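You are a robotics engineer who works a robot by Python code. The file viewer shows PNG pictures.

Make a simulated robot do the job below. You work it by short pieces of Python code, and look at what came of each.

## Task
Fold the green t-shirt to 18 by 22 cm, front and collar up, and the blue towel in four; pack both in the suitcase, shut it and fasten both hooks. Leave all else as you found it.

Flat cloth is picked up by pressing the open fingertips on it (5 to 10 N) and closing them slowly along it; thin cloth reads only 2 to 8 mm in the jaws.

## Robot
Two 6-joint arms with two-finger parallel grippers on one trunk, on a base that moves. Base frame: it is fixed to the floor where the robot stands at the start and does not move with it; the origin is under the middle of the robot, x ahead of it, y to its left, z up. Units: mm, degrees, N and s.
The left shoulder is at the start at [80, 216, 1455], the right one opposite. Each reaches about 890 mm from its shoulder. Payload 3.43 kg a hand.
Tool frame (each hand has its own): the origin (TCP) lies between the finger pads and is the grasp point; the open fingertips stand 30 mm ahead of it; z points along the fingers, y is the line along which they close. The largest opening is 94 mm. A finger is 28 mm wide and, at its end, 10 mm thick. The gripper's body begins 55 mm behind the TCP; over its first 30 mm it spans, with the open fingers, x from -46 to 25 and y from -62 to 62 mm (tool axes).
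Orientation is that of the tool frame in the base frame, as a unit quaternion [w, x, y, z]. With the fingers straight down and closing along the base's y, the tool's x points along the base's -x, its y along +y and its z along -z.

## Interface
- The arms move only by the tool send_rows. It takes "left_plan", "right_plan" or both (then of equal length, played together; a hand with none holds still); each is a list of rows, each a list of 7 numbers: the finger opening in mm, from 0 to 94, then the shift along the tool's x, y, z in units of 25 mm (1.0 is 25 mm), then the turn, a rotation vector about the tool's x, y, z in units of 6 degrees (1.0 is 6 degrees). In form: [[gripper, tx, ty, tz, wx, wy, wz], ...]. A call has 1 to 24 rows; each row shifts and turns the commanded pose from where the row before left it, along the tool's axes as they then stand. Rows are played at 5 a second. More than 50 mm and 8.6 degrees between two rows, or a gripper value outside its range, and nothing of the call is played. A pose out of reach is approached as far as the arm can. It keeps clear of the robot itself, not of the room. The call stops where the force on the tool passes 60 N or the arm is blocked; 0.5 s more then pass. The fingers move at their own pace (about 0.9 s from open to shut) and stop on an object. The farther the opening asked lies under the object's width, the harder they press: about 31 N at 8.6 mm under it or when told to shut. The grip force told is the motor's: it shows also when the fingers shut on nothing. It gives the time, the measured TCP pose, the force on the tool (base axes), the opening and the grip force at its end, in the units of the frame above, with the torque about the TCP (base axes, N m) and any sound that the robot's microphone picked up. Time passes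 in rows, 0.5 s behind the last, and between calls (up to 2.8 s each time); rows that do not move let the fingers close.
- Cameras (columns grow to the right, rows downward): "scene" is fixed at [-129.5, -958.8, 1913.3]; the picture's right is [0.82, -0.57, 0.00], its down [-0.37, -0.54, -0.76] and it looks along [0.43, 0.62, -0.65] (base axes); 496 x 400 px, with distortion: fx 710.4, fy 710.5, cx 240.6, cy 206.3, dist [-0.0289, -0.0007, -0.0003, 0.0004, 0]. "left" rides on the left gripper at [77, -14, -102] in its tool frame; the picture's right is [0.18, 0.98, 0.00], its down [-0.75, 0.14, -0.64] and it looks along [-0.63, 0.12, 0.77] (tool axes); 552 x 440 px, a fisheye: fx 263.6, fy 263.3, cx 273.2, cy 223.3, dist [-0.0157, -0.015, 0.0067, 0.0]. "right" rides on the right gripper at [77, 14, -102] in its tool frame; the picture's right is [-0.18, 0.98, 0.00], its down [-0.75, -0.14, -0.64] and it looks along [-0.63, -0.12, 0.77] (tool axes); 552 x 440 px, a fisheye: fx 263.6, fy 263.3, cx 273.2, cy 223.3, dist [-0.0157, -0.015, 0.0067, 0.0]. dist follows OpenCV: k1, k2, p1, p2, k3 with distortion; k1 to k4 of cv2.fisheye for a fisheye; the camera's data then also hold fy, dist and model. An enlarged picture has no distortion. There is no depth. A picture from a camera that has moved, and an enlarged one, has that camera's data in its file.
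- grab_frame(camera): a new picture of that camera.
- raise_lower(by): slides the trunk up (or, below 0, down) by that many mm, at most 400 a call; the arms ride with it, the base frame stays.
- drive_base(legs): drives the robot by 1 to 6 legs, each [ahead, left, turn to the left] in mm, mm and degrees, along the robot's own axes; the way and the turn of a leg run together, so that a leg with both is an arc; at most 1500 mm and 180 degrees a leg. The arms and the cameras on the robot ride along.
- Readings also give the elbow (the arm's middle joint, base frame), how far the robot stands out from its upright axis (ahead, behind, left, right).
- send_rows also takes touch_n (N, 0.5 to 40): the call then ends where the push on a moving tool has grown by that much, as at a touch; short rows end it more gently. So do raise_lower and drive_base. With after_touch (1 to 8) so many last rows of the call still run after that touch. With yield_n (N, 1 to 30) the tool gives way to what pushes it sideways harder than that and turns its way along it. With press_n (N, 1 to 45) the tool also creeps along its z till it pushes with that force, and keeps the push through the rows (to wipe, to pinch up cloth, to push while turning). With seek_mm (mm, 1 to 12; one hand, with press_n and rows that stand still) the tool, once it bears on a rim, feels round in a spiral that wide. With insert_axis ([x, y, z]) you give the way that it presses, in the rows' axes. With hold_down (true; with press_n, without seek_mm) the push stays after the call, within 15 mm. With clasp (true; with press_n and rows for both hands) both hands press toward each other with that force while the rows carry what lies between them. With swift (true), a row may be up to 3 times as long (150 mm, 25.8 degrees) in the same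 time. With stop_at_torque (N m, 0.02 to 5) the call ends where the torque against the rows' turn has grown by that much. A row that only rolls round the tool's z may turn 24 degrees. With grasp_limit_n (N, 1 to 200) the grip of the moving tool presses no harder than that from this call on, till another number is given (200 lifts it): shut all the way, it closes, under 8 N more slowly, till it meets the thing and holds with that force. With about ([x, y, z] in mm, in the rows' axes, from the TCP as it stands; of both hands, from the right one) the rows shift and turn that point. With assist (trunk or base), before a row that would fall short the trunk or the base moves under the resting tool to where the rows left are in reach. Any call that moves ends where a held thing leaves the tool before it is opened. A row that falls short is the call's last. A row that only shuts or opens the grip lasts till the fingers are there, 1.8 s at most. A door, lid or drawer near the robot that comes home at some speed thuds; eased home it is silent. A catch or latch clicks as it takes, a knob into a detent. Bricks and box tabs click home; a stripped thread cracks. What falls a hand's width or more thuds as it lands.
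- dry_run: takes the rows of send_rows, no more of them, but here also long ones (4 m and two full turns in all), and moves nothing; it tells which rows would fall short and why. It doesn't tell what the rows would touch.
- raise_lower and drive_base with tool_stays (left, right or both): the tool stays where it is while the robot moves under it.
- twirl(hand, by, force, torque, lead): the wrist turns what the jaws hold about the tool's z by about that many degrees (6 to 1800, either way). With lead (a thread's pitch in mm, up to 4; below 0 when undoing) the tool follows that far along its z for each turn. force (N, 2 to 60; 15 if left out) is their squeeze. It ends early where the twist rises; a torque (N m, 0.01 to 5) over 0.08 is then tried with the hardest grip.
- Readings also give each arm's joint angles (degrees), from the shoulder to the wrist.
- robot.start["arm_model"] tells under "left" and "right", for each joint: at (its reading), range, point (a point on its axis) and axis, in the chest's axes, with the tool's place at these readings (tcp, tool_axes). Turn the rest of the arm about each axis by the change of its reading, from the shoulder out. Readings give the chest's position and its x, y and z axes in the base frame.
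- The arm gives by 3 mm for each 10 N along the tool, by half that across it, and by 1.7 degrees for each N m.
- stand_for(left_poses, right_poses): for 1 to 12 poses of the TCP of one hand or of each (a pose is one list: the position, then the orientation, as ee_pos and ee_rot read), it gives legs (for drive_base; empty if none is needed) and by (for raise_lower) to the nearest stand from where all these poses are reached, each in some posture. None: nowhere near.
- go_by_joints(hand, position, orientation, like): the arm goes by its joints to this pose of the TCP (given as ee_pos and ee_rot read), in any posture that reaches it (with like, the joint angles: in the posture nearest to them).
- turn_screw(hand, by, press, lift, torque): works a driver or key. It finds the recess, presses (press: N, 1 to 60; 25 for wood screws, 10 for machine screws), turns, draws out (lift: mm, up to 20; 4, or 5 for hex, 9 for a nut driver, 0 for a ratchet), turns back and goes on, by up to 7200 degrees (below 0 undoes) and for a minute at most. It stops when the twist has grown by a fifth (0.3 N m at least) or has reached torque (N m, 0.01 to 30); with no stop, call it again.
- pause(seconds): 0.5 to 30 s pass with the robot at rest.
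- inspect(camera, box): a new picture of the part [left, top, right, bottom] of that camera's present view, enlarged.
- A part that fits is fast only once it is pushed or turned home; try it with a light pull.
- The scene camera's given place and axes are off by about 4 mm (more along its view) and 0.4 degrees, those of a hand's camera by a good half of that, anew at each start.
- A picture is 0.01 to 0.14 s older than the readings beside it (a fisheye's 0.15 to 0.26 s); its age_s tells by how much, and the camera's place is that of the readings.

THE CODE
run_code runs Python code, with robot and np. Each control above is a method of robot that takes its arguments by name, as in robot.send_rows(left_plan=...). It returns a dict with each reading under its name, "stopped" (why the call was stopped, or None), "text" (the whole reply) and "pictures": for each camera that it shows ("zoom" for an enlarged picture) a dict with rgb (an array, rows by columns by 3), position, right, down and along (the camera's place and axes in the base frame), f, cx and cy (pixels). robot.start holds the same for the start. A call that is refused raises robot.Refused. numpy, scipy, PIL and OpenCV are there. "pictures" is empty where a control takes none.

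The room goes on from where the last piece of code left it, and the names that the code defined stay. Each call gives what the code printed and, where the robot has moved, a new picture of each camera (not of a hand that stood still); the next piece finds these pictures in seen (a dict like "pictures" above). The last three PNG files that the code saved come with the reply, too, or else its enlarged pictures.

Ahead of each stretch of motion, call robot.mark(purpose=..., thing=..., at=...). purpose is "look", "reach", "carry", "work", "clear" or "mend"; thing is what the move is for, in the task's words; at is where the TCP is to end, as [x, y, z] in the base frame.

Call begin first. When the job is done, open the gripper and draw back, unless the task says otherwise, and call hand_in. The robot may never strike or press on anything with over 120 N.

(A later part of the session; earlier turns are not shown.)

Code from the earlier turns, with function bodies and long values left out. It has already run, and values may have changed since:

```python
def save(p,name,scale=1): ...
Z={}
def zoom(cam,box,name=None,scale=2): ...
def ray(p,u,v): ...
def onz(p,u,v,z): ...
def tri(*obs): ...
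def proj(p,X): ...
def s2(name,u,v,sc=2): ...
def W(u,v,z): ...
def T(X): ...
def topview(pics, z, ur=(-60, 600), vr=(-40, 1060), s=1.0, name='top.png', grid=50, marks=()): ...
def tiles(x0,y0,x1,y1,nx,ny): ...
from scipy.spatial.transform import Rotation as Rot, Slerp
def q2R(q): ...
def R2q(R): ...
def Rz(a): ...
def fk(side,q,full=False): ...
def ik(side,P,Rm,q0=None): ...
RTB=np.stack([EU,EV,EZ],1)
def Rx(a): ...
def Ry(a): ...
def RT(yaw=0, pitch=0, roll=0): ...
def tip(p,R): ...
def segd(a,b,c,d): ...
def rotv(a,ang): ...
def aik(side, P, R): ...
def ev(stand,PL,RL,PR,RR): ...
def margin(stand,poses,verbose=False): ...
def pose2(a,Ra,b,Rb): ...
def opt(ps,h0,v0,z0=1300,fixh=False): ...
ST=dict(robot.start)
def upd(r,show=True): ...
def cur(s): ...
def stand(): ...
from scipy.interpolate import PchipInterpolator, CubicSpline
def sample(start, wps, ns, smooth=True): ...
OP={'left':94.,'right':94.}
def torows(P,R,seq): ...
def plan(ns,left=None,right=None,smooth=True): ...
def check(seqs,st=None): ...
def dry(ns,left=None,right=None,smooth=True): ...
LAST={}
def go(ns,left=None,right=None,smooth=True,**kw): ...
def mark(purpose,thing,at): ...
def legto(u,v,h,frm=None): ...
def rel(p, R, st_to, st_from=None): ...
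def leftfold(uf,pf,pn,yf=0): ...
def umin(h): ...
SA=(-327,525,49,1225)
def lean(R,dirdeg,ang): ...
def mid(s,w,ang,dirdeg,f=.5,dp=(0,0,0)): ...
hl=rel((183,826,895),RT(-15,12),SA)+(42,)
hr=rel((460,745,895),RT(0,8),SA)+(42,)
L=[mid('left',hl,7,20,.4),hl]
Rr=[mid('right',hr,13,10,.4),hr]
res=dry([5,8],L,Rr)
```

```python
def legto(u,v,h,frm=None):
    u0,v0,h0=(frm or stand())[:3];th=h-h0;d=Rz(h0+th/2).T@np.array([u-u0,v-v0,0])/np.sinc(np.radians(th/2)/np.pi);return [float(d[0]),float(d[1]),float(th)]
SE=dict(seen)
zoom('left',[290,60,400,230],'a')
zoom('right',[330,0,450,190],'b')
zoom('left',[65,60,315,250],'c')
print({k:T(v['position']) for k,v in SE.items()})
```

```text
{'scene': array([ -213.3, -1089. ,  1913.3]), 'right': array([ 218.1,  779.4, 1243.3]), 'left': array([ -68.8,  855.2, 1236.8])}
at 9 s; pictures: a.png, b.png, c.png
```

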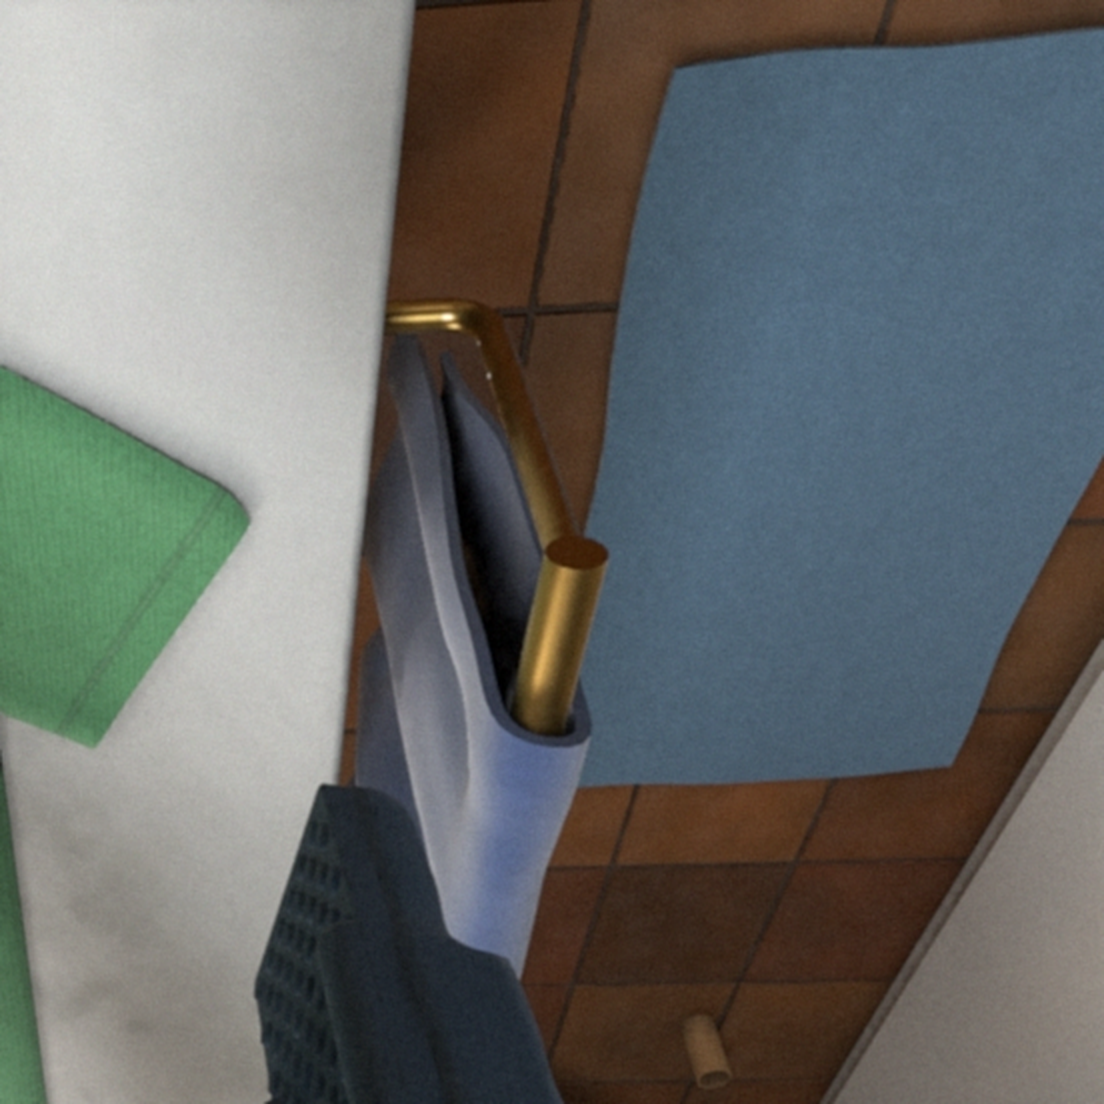

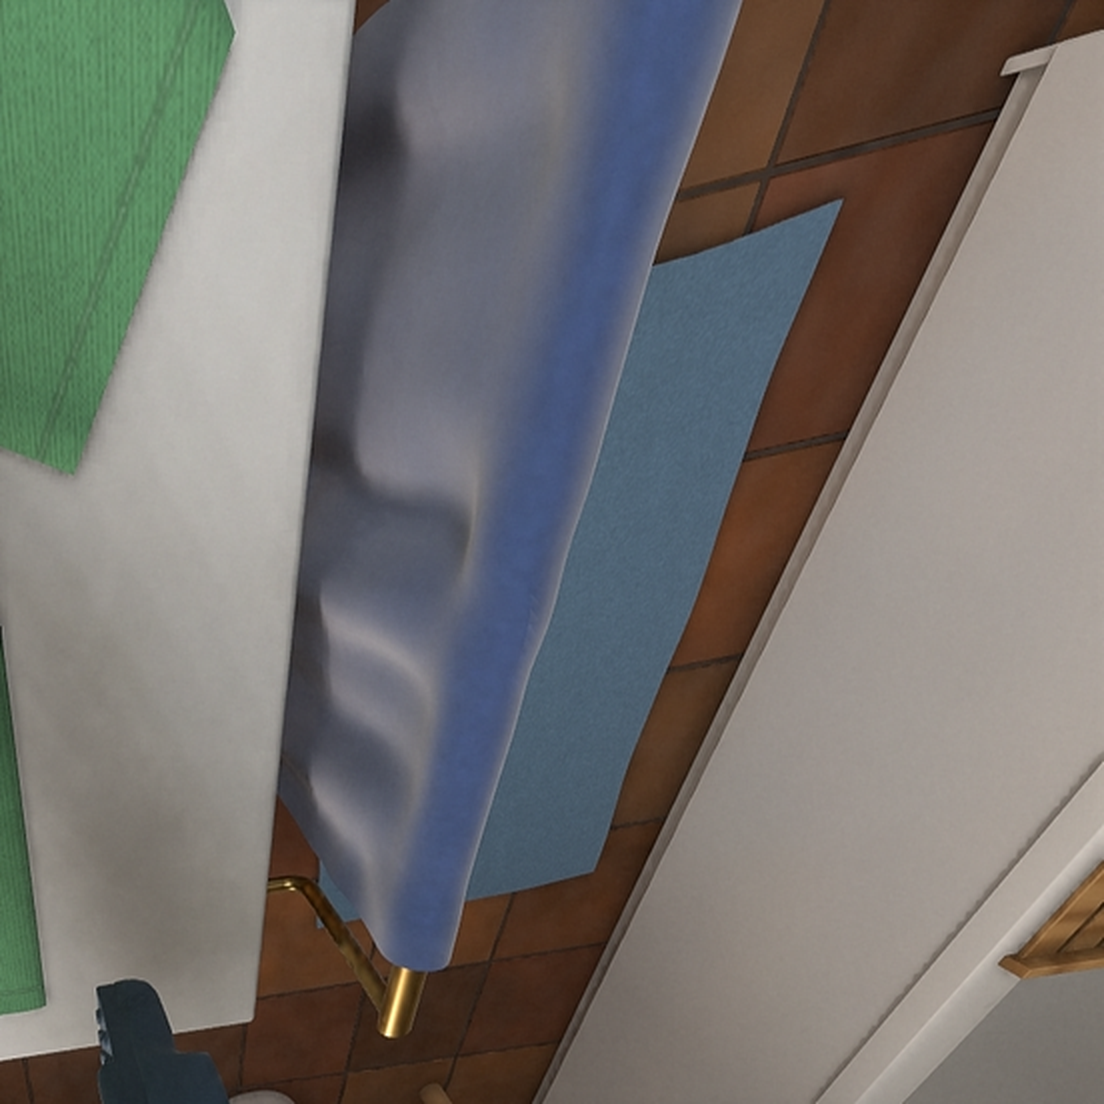

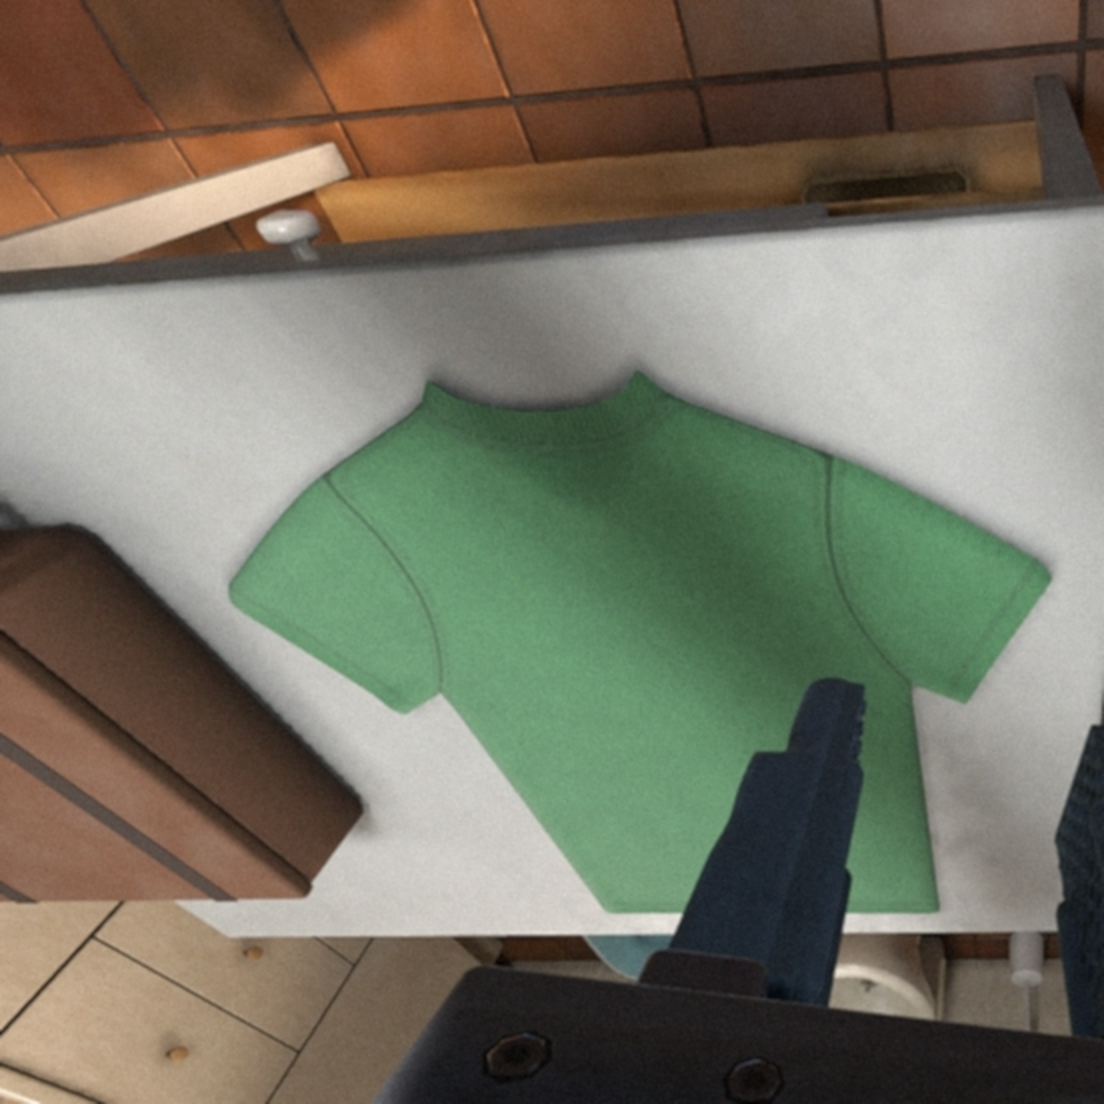

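```python
topview([SE['left'],Z['c']],818,ur=(-30,570),vr=(250,1000),s=1.4,name='top.png')
zr=zoom('right',[35,0,315,200])
topview([SE['right'],zr],818,ur=(-30,570),vr=(250,1000),s=1.4,name='top2.png');
```

```text
at 9 s; pictures: top.png, top2.png
```

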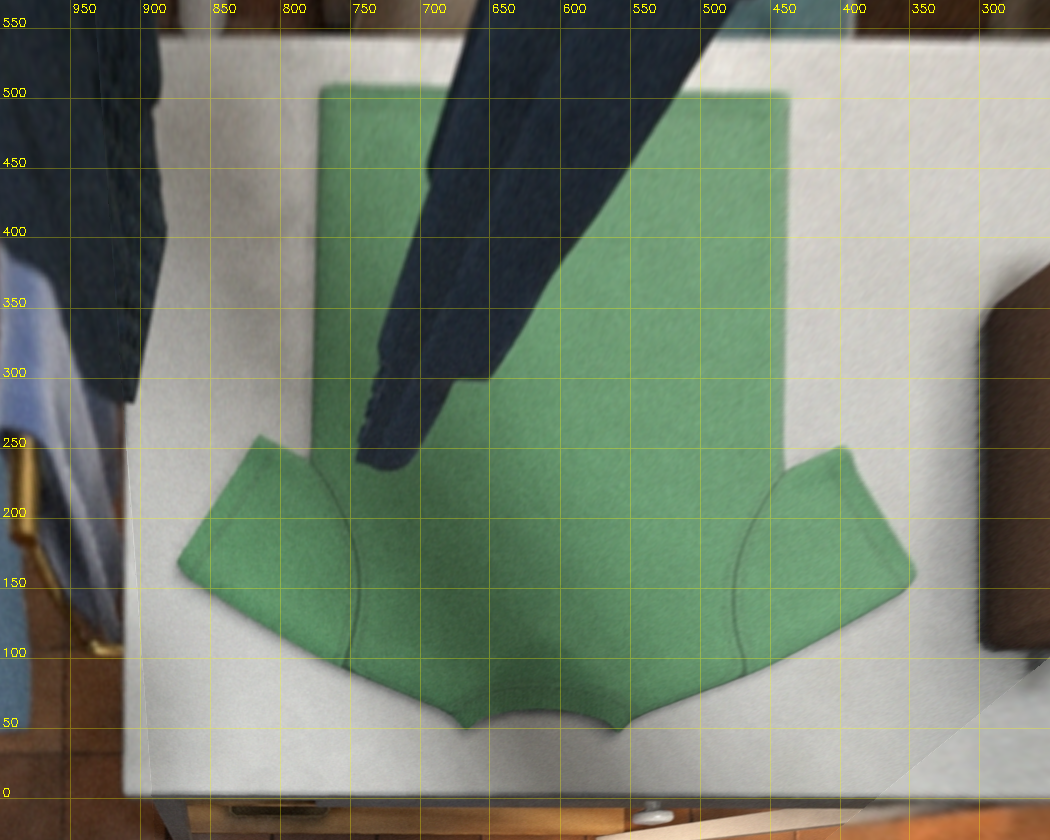

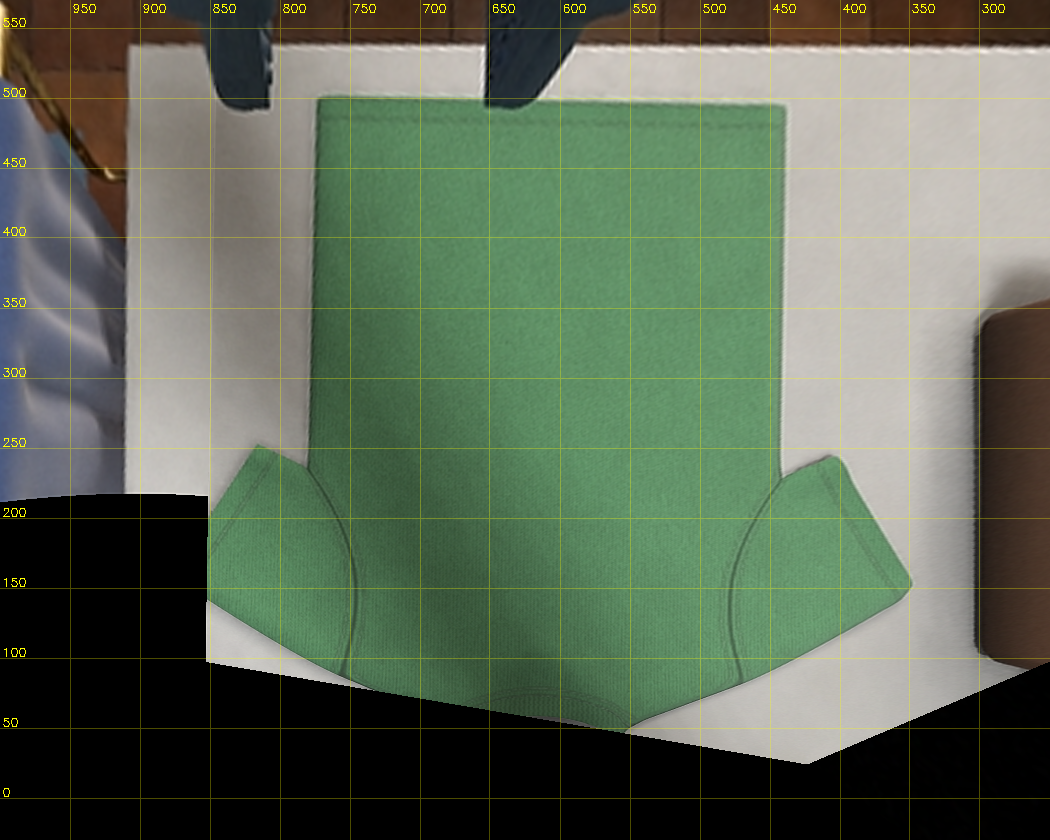

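```python
def tt(*o):
    X,e=tri(*o);return T(X),e
print('rail near',tt(s2('a',577,552),s2('g',82,109)))
print('rail far',tt(s2('b',394,1030),s2('g',808,53)))
print('towel near top',tt(s2('a',552,745),s2('g',179,70)))
print('towel far top',tt(s2('b',425,970),s2('g',724,28)))
print('sleeve L',tt(s2('a',94,747),s2('b',75,474)), tt(s2('a',94,747),s2('g',402,404)))
print('hemL',tt(s2('b',46,1005),s2('h',509,241)),tt(s2('c',938,910),s2('h',509,241)))
print('tableFL',tt(s2('b',253,1021),s2('h',500,88)))
def onu(p,u,v,U):
    o,d=ray(p,u,v);o=T(o);d=RTB.T@d;return o+d*(U-o[0])/d[0]
def onv(p,u,v,V):
    o,d=ray(p,u,v);o=T(o);d=RTB.T@d;return o+d*(V-o[1])/d[1]
for U in (125,135,145): print(U,onu(*s2('a',408,337),U),onu(*s2('a',447,354),U),onu(*s2('a',552,745),U))
for U in (425,440): print(U,onu(*s2('b',282,790),U))
zoom('scene',[225,0,275,60],'d')
zoom('left',[320,80,370,170],'e');
```

```text
rail near (array([120.7, 952.2, 920.6]), [1.9, 1.9])
rail far (array([477.5, 949.3, 922.6]), [1.7, 1.7])
towel near top (array([167.7, 952. , 937.4]), [2.4, 2.4])
towel far top (array([433.1, 947.9, 939. ]), [1.1, 1.1])
sleeve L (array([252.2, 816.1, 827.6]), [0.0, 0.0]) (array([250.9, 815.8, 825.9]), [2.1, 2.1])
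hemL (array([496.8, 774.1, 822.6]), [0.1, 0.1]) (array([496.2, 771.9, 824.3]), [0.4, 0.4])
tableFL (array([535.8, 908.5, 820.3]), [1.0, 1.0])
125 [125.  924.5 788.8] [125.  935.1 802.1] [125.  934.3 994.5]
135 [135.  928.1 765.7] [135.  939.2 779.7] [135.  938.4 982. ]
145 [145.  931.7 742.6] [145.  943.4 757.3] [145.  942.5 969.5]
425 [425.  938.2 739.7]
440 [440.  949.7 703.2]
at 9 s; pictures: d.png, e.png
```

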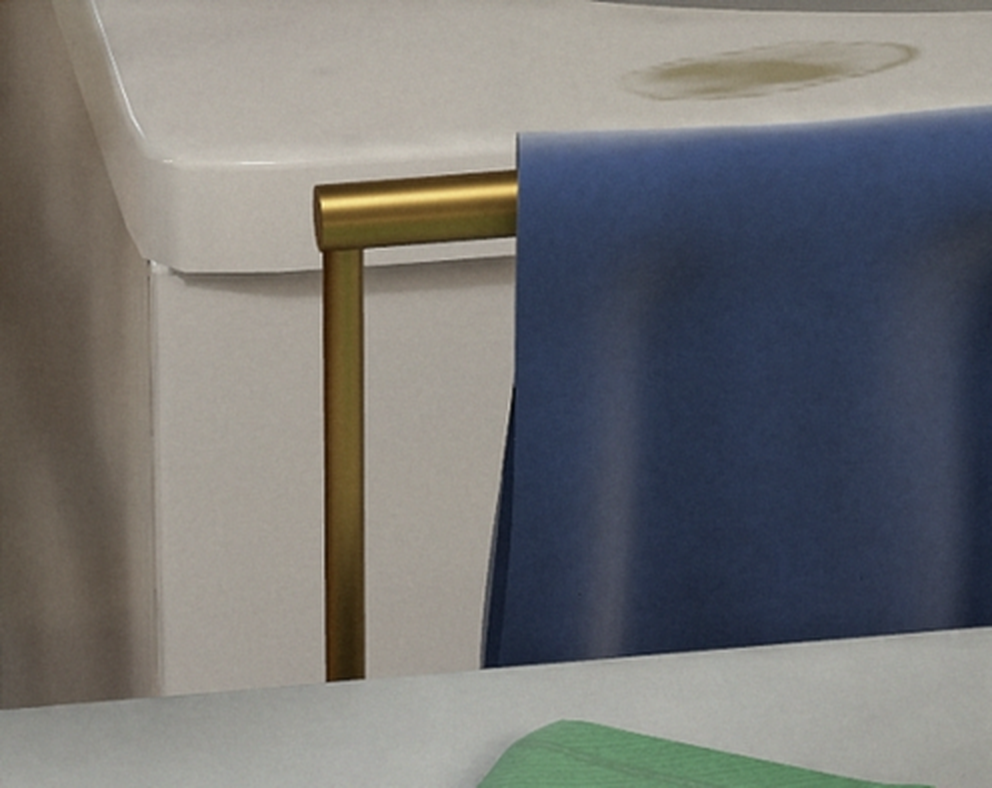

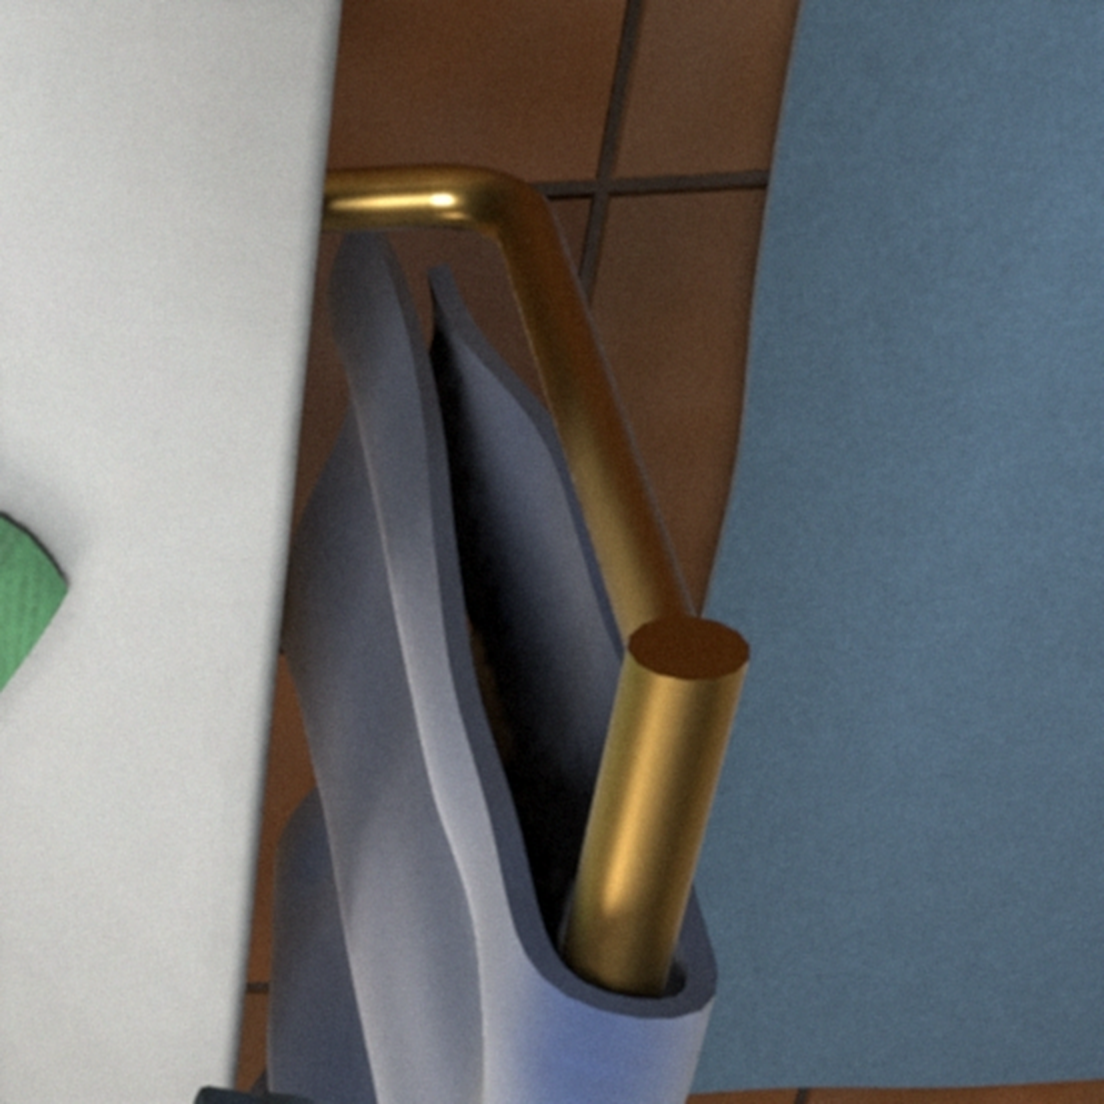

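```python
mark('reach','green t-shirt',(183,826,925))
upd(robot.drive_base(legs=[legto(-329,522,49)]))
if ST['stopped'] is None:
    upd(robot.raise_lower(by=-229))
```

```text
stopped: None | t 11.2
  left tip [ 182.6  832.  1123.5] z [0.2, -0.05, -0.98] y [0.25, 0.97, 0.0] F [-0.8  3.2 -2.9] op 42.0 gf 0.2
  right tip [ 460.3  752.8 1122.5] z [0.14, -0.0, -0.99] y [-0.01, 1.0, -0.0] F [-1.9  0.9  1.2] op 42.0 gf 0.1
  stand [-326.4  527.6   49.5 1454.3]
stopped: None | t 14.6
  left tip [179.8 832.1 896.4] z [0.2, -0.05, -0.98] y [0.25, 0.97, 0.0] F [-0.   2.9 -1.2] op 42.0 gf 0.1
  right tip [458.  752.9 895.8] z [0.14, -0.0, -0.99] y [-0.01, 1.0, -0.0] F [-1.7 -0.1  0.5] op 42.0 gf 0.0
  stand [-326.7  527.7   49.5 1225.9]
at 15 s; pictures: scene, right, left
```

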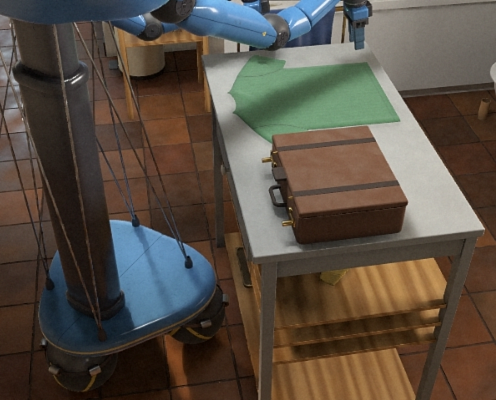

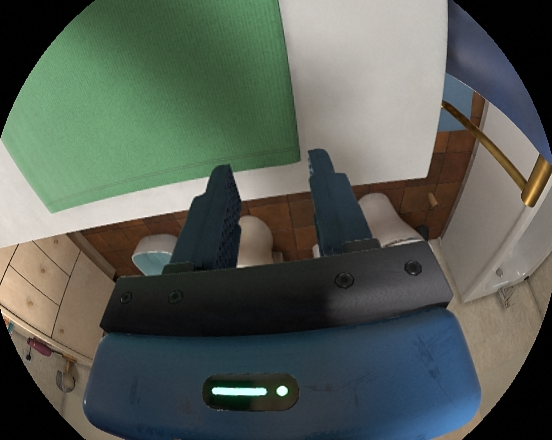

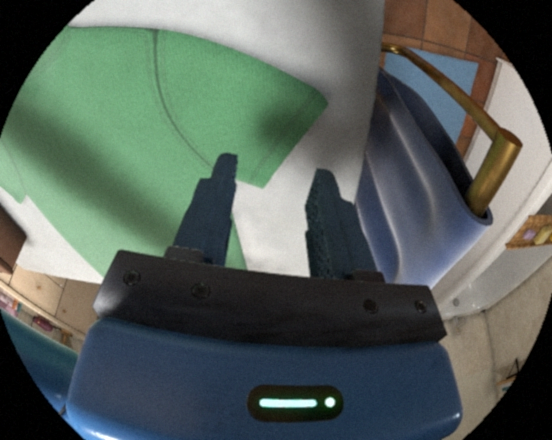

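```python
S2=dict(seen)
def tz(p,u,v,z): return T(onz(p,u,v,z))
zoom('left',[345,30,530,290],'f')
topview([S2['left']],823,ur=(30,330),vr=(640,940),s=3,name='top.png',grid=25)
topview([S2['right']],823,ur=(260,560),vr=(560,860),s=3,name='top2.png',grid=25);
```

```text
at 15 s; pictures: f.png, top.png, top2.png
```

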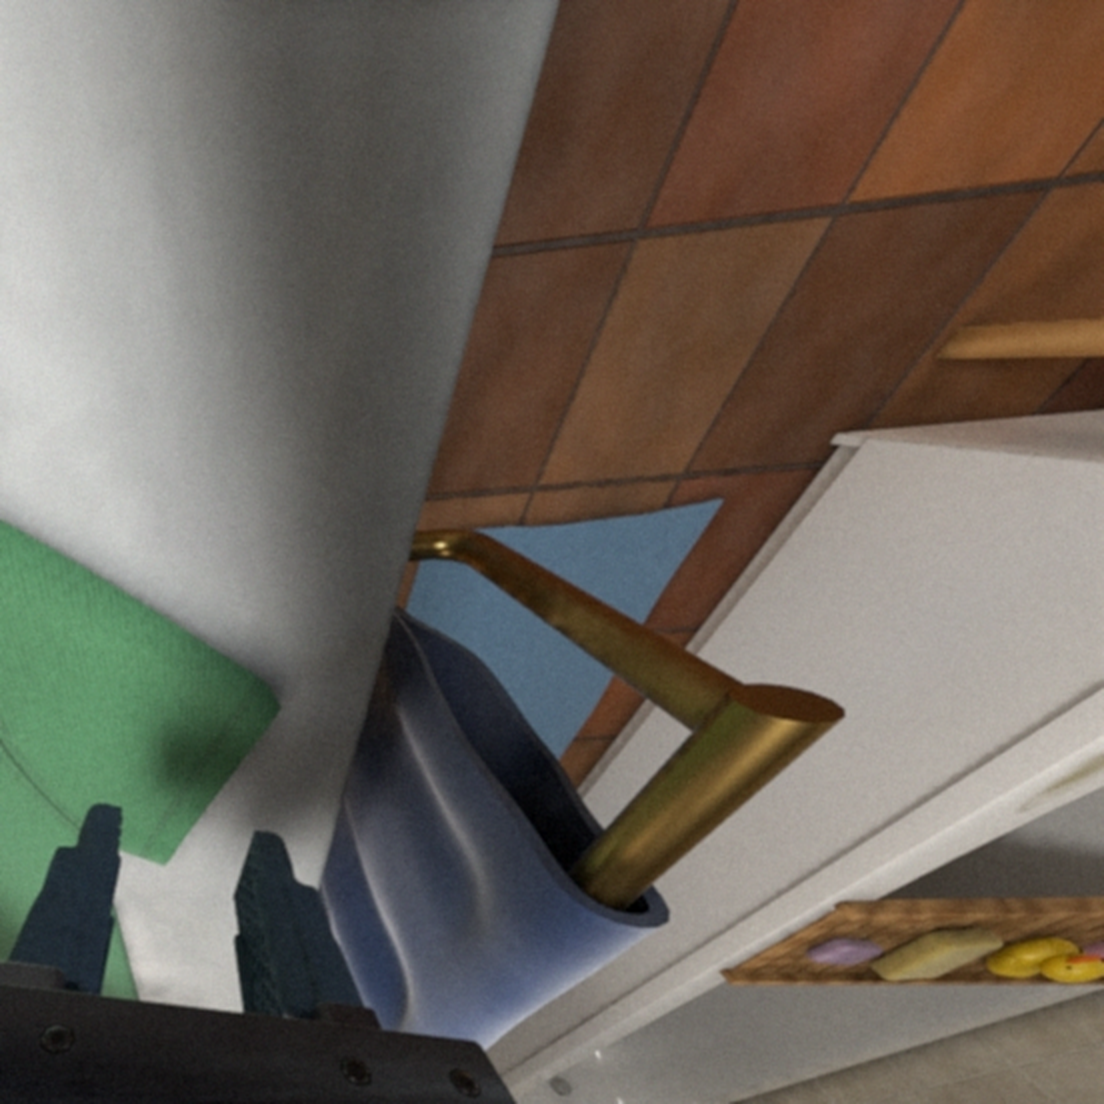

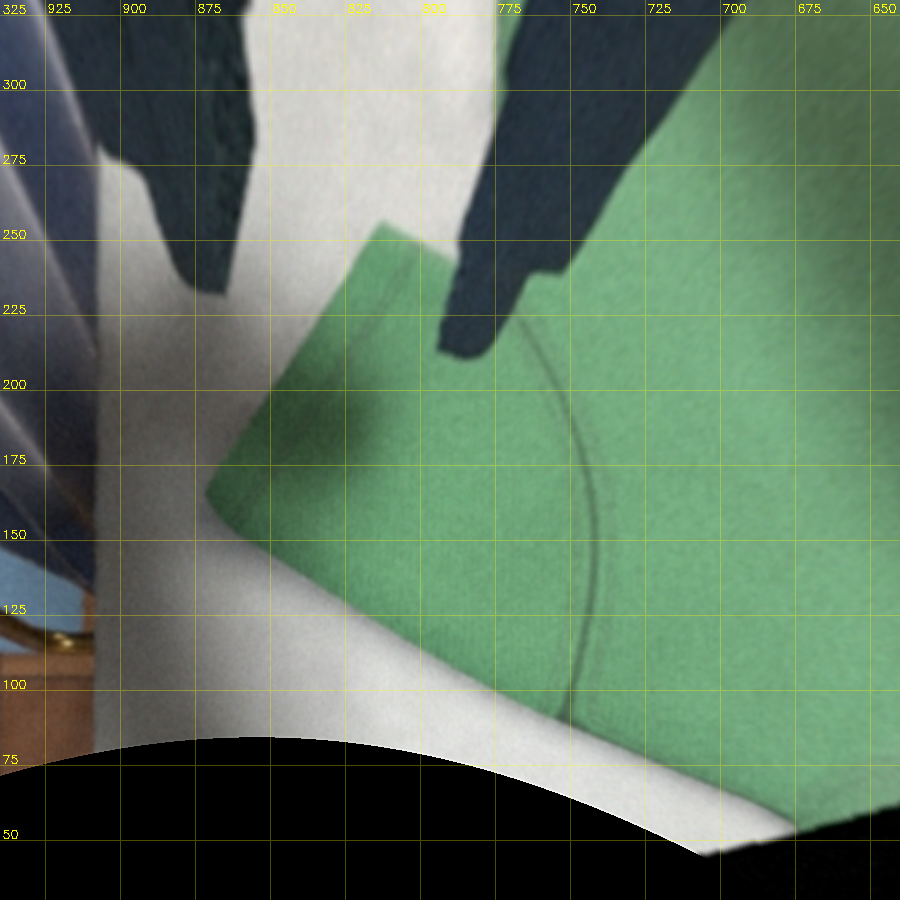

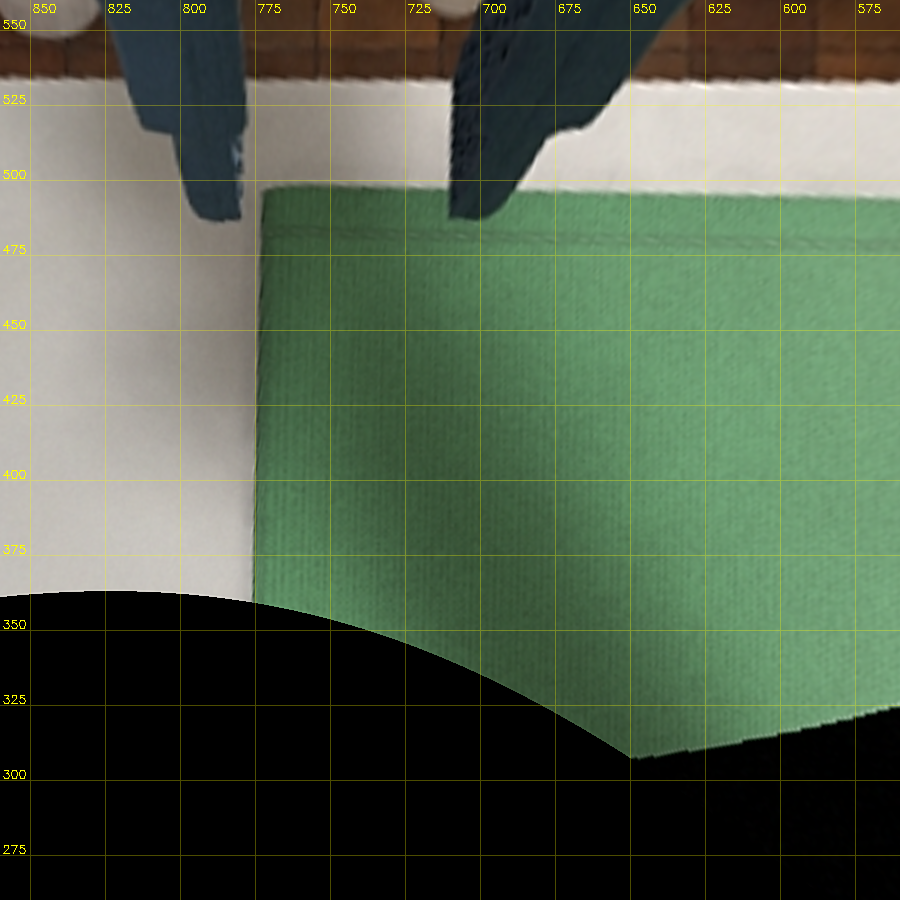

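```python
def pinch(hands,press=7,wait=7,step=4.0):
    # hands: {side: s}; s=+1: the tool moves along +y by half the closing (the +y finger stays), -1 the other, 0 both close
    n=int(max(np.floor(OP[s]/step) for s in hands));pl={}
    for s,sg in hands.items():
        o=OP[s];rows=[[o,0,0,0,0,0,0]]*wait
        for i in range(n):
            rows=rows+[[round(o*(1-(i+1)/n),1),0,(sg*(o-5)/2/n/25 if i>0 else 0),0,0,0,0]]
        rows=rows+[[0,0,sg*(o-5)/2/n/25,0,0,0,0]]+[[0,0,0,0,0,0,0]]*2
        pl[s+'_plan']=rows
    r=robot.send_rows(**pl,press_n=press)
    for s in hands: OP[s]=0.
    return upd(r)
L=[((184,828.5,845),RT(-20,2),38),((184,828.5,830),RT(-20,0),38)]
Rr=[((472,748,845),RT(0,4),36),((472,748,831),RT(0,4),36)]
dry([4,2],L,Rr)
mark('reach','green t-shirt',(184,828,852))
go([4,2],L,Rr)
```

```text
L short -33 wp 107 elb 1007 | R short -23 wp 104 elb 1040 | clear 102
every row is in reach
stopped: None | t 16.3
  left tip [184.2 828.6 828.6] z [-0.0, -0.0, -1.0] y [0.34, 0.94, -0.0] F [ 0.5  0.6 -0.7] op 38.9 gf 0.1
  right tip [472.5 748.1 830.1] z [0.07, -0.0, -1.0] y [0.0, 1.0, -0.0] F [-2.5  0.8  1. ] op 36.0 gf 0.1
  stand [-326.7  527.7   49.5 1225.9]
   {"left joints allow a turn about the tool's z of": [140.0, -200.0], "right joints allow a turn about the tool's z of": [140.0, -200.0]}
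  # left joints allow a turn about the tool's z of: [140.0, -200.0]
  # right joints allow a turn about the tool's z of: [140.0, -200.0]
at 16 s; pictures: scene, right, left
```

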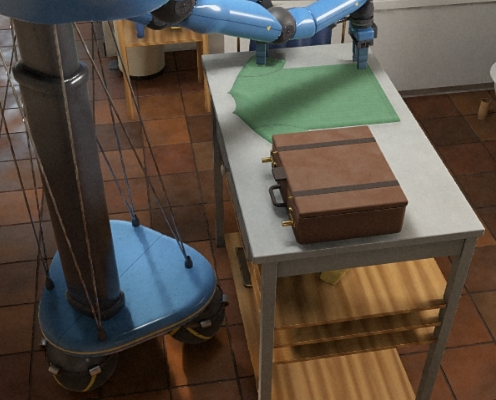

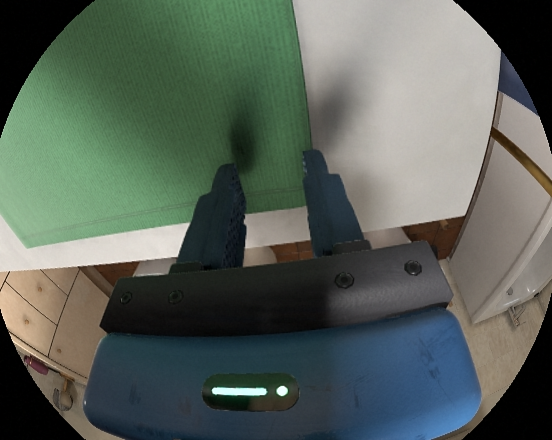

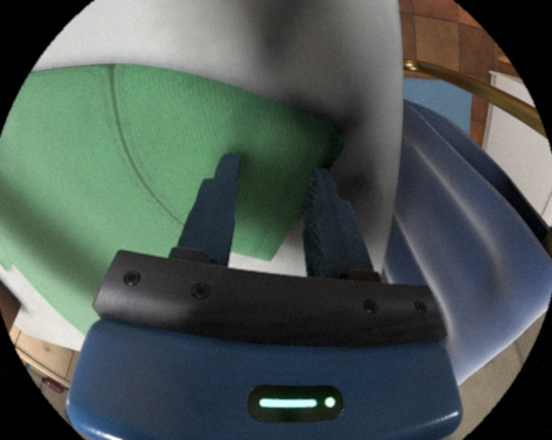

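```python
mark('work','green t-shirt',(178,812,852))
r=pinch({'left':-1,'right':-1})
zoom('left',[190,90,370,260],'a');zoom('right',[190,90,370,260],'b');
```

```text
stopped: None | t 20.6
  left tip [179.4 814.7 822.5] z [0.0, 0.0, -1.0] y [0.34, 0.94, 0.0] F [0.8 3.2 6.5] op 4.3 gf 6.6
  right tip [472.4 734.3 823.3] z [0.07, 0.0, -1.0] y [-0.0, 1.0, 0.0] F [-1.7  4.5  8.8] op 3.8 gf 31.0
  stand [-326.6  527.7   49.5 1226. ]
   {'left_mean force': [1.77, 3.34, 7.42], 'right_mean force': [1.49, 4.18, 7.39], "left joints allow a turn about the tool's z of": [140.0, -200.0], "right joints allow a turn about the tool's z of": [140.0, -190.0]}
  # left_mean force: [1.77, 3.34, 7.42]
  # right_mean force: [1.49, 4.18, 7.39]
  # left joints allow a turn about the tool's z of: [140.0, -200.0]
  # right joints allow a turn about the tool's z of: [140.0, -190.0]
at 21 s; pictures: scene, right, left, a.png, b.png
```

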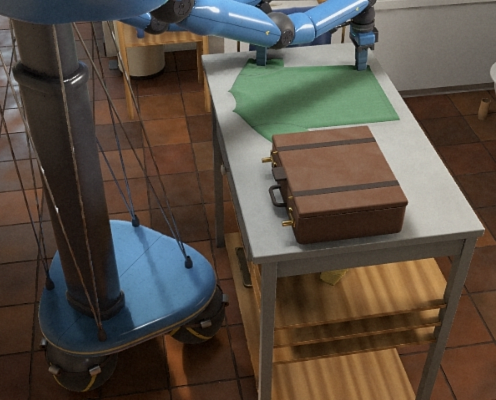

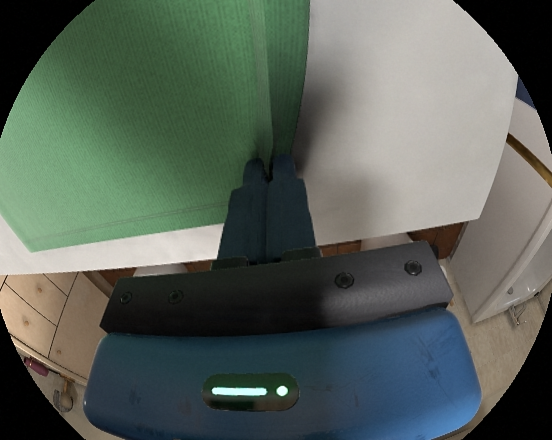

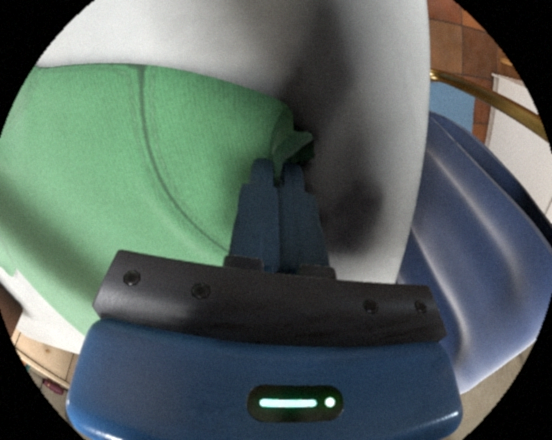

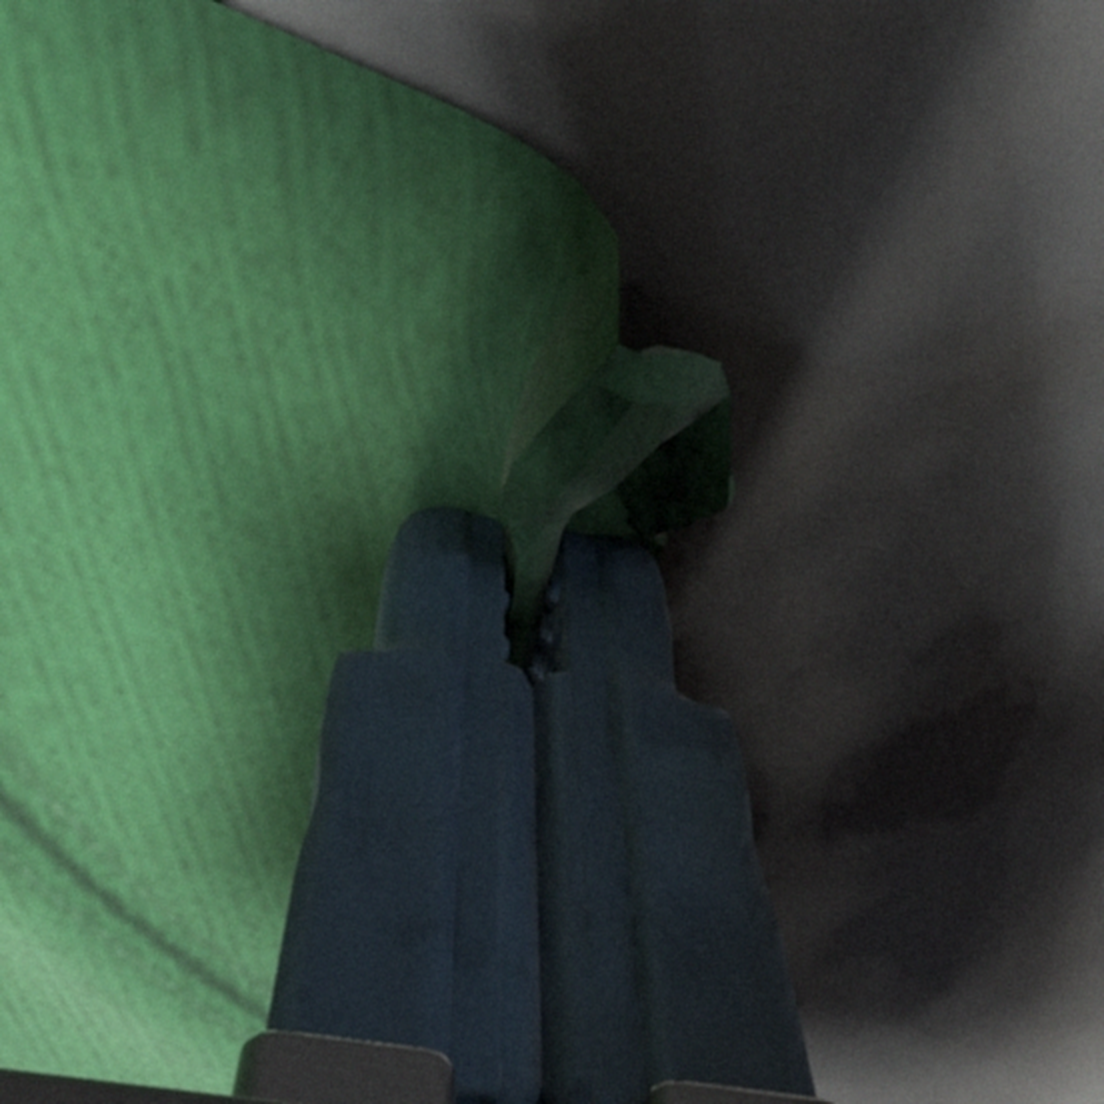

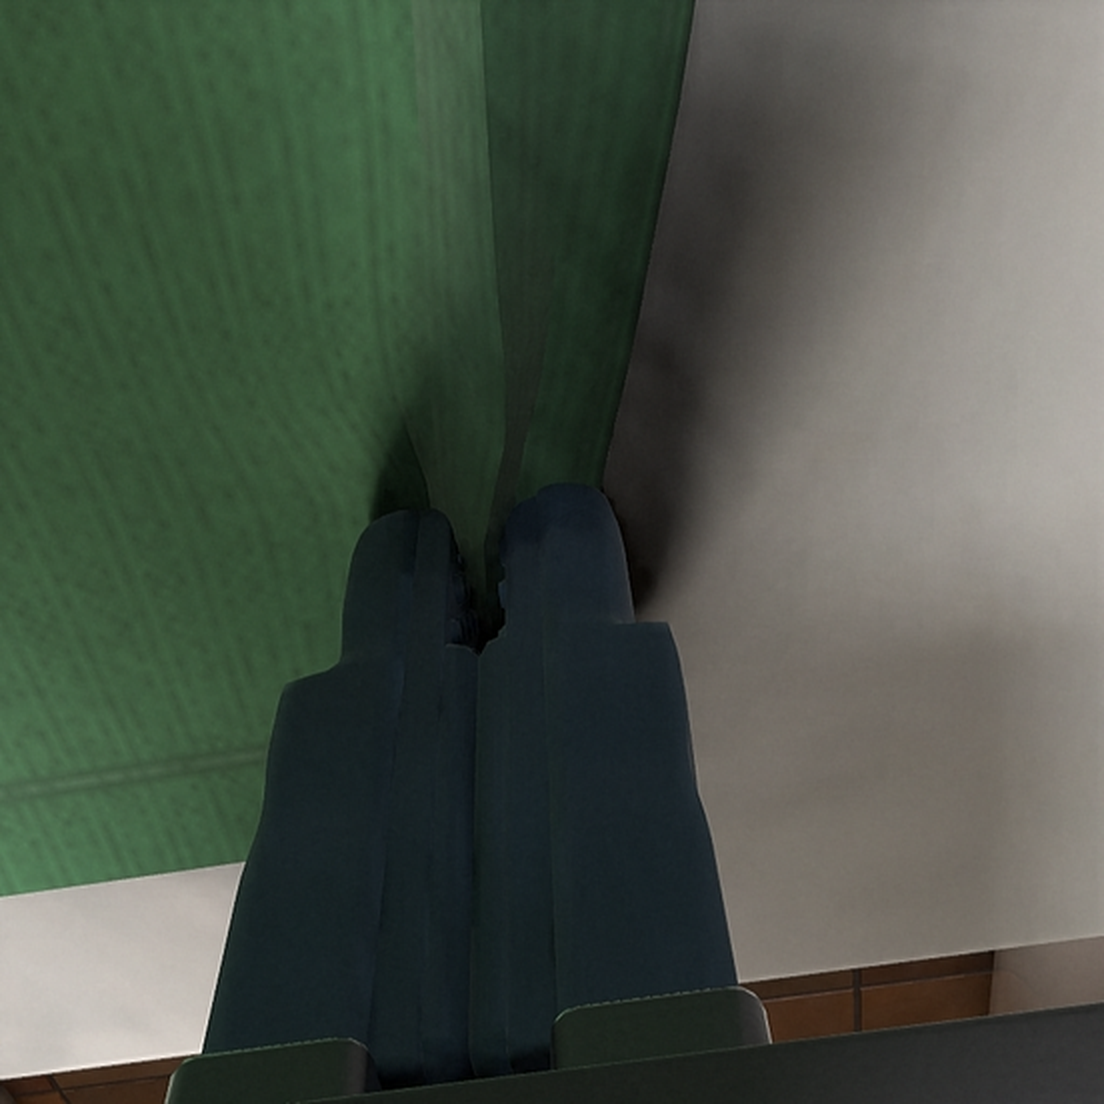

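```python
L=[((179,798,868),RT(-18,7,6),0),((179,752,912),RT(-13,16,14),0),((179,712,922),RT(-9,19,20),0),((179,686,921),RT(-6,20,22),0)]
Rr=[((472,725,842),RT(0,5,6),0),((472,704,854),RT(0,8,16),0),((472,680,850),RT(0,9,28),0),((472,665,839),RT(0,8,38),0)]
res=dry([4,4,3,3],L,Rr);print(res[:,6])
```

```text
L short -48 wp 109 elb 979 | R short -33 wp 100 elb 954 | clear 45
left hand would fall short: row 11, 12, 13, 14 (row 11: the arm would meet the robot's body; short by 4.0 mm and 1.0 degrees; no clear posture reaches the last pose from here; it does with the base -100.0 mm ahead and 0.0 to the left; it does with the tool turned by [-26.0, -4.0, -14.0] degrees about the base axes; with assist the robot looks for a place from which the rows are in reach)
[103.7 104.   98.8  91.5  83.7  74.9  66.7  60.   56.3  52.6  49.6  47.6  46.   44.8]
at 21 s; pictures: scene
```

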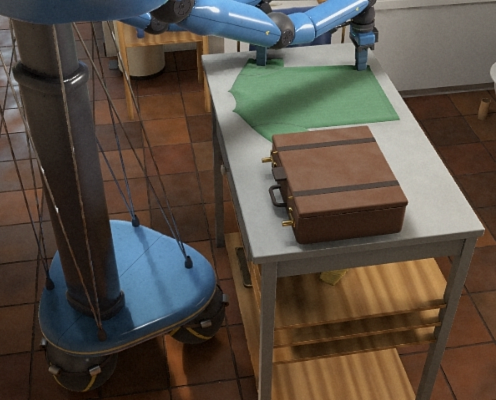

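```python
import re
def yaws(seqs):
    st=stand();out=[]
    for s in seqs:
        o=[ev(st,*( (p,r,None,None) if s=='left' else (None,None,p,r)))[0][s] for p,r,_ in seqs[s]]
        print(s,'yaw',[round(k['yaw']) for k in o]);print('   elbow z',[round(k['E'][2]) for k in o])
pl,sq=plan([4,4,3,3],L,Rr);yaws(sq)
print(robot.dry_run(left_plan=pl['left_plan'])['text'][:200])
L2=[((179,798,868),RT(-18,7,0),0),((179,752,912),RT(-13,16,0),0),((179,712,922),RT(-9,20,0),0),((179,686,921),RT(-6,22,0),0),((179,630,890),RT(-6,16,0),0),((179,595,840),RT(-6,10,0),0)]
pl,sq=plan([4,4,3,3,4,4],L2);yaws(sq);print(robot.dry_run(**pl)['text'][:200])
```

```text
left yaw [-42, -43, -43, -44, -46, -47, -49, -51, -54, -56, -58, -59, -61, -62]
   elbow z [1019, 1013, 1008, 1004, 998, 993, 989, 984, 983, 982, 980, 980, 980, 979]
right yaw [-23, -24, -25, -25, -26, -28, -29, -30, -32, -35, -37, -39, -40, -42]
   elbow z [1037, 1031, 1026, 1021, 1012, 1004, 996, 988, 979, 971, 964, 960, 957, 954]
left hand would fall short: row 11, 12, 13, 14 (row 11: the arm would meet the other arm; short by 10.0 mm and 2.0 degrees; no clear posture reaches the last pose from here; it does with the base -100
left yaw [-41, -41, -42, -42, -42, -43, -44, -46, -47, -49, -50, -51, -52, -53, -54, -56, -58, -59, -60, -61, -62, -62]
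   elbow z [1020, 1015, 1010, 1006, 1001, 996, 992, 986, 983, 980, 976, 974, 972, 970, 974, 977, 979, 982, 985, 988, 991, 994]
left hand would fall short: row 14, 15, 16, 17, 18, 19, 20, 21, 22 (row 14: the arm would meet the other arm; short by 3.0 mm and 0.0 degrees; no clear posture reaches the last pose from here; it does
at 21 s; pictures: scene
```

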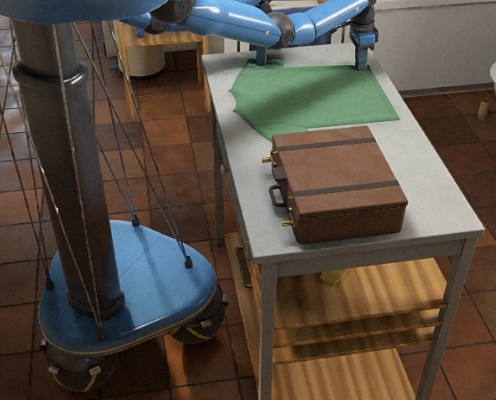

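```python
L=[((179,798,868),RT(-18,7,2),0),((179,752,912),RT(-13,16,4),0),((179,712,922),RT(-9,20,5),0),((179,684,920),RT(-6,22,5),0)]
pl,sq=plan([4,4,3,3],L,Rr);check(sq);t=robot.dry_run(**pl)['text'];print(t[:300])
if t.startswith('every'):
    mark('work','green t-shirt',(472,647,862))
    go([4,4,3,3],L,Rr)
    zoom('scene',[215,20,415,150],'a')
```

```text
L short -48 wp 110 elb 971 | R short -33 wp 100 elb 954 | clear 71
every row is in reach
stopped: None | t 23.8
  left tip [177.8 682.4 914.4] z [0.37, 0.04, -0.93] y [0.11, 0.99, 0.09] F [ 0.7  3.5 -0.7] op 4.3 gf 5.4
  right tip [472.6 662.9 834.7] z [0.14, 0.61, -0.78] y [0.0, 0.79, 0.62] F [0.8 2.3 2.4] op 3.6 gf 30.8
  stand [-326.7  527.7   49.5 1225.9]
   {"left joints allow a turn about the tool's z of": [160.0, -170.0], "right joints allow a turn about the tool's z of": [150.0, -190.0]}
  # left joints allow a turn about the tool's z of: [160.0, -170.0]
  # right joints allow a turn about the tool's z of: [150.0, -190.0]
at 24 s; pictures: scene, right, left, a.png
```

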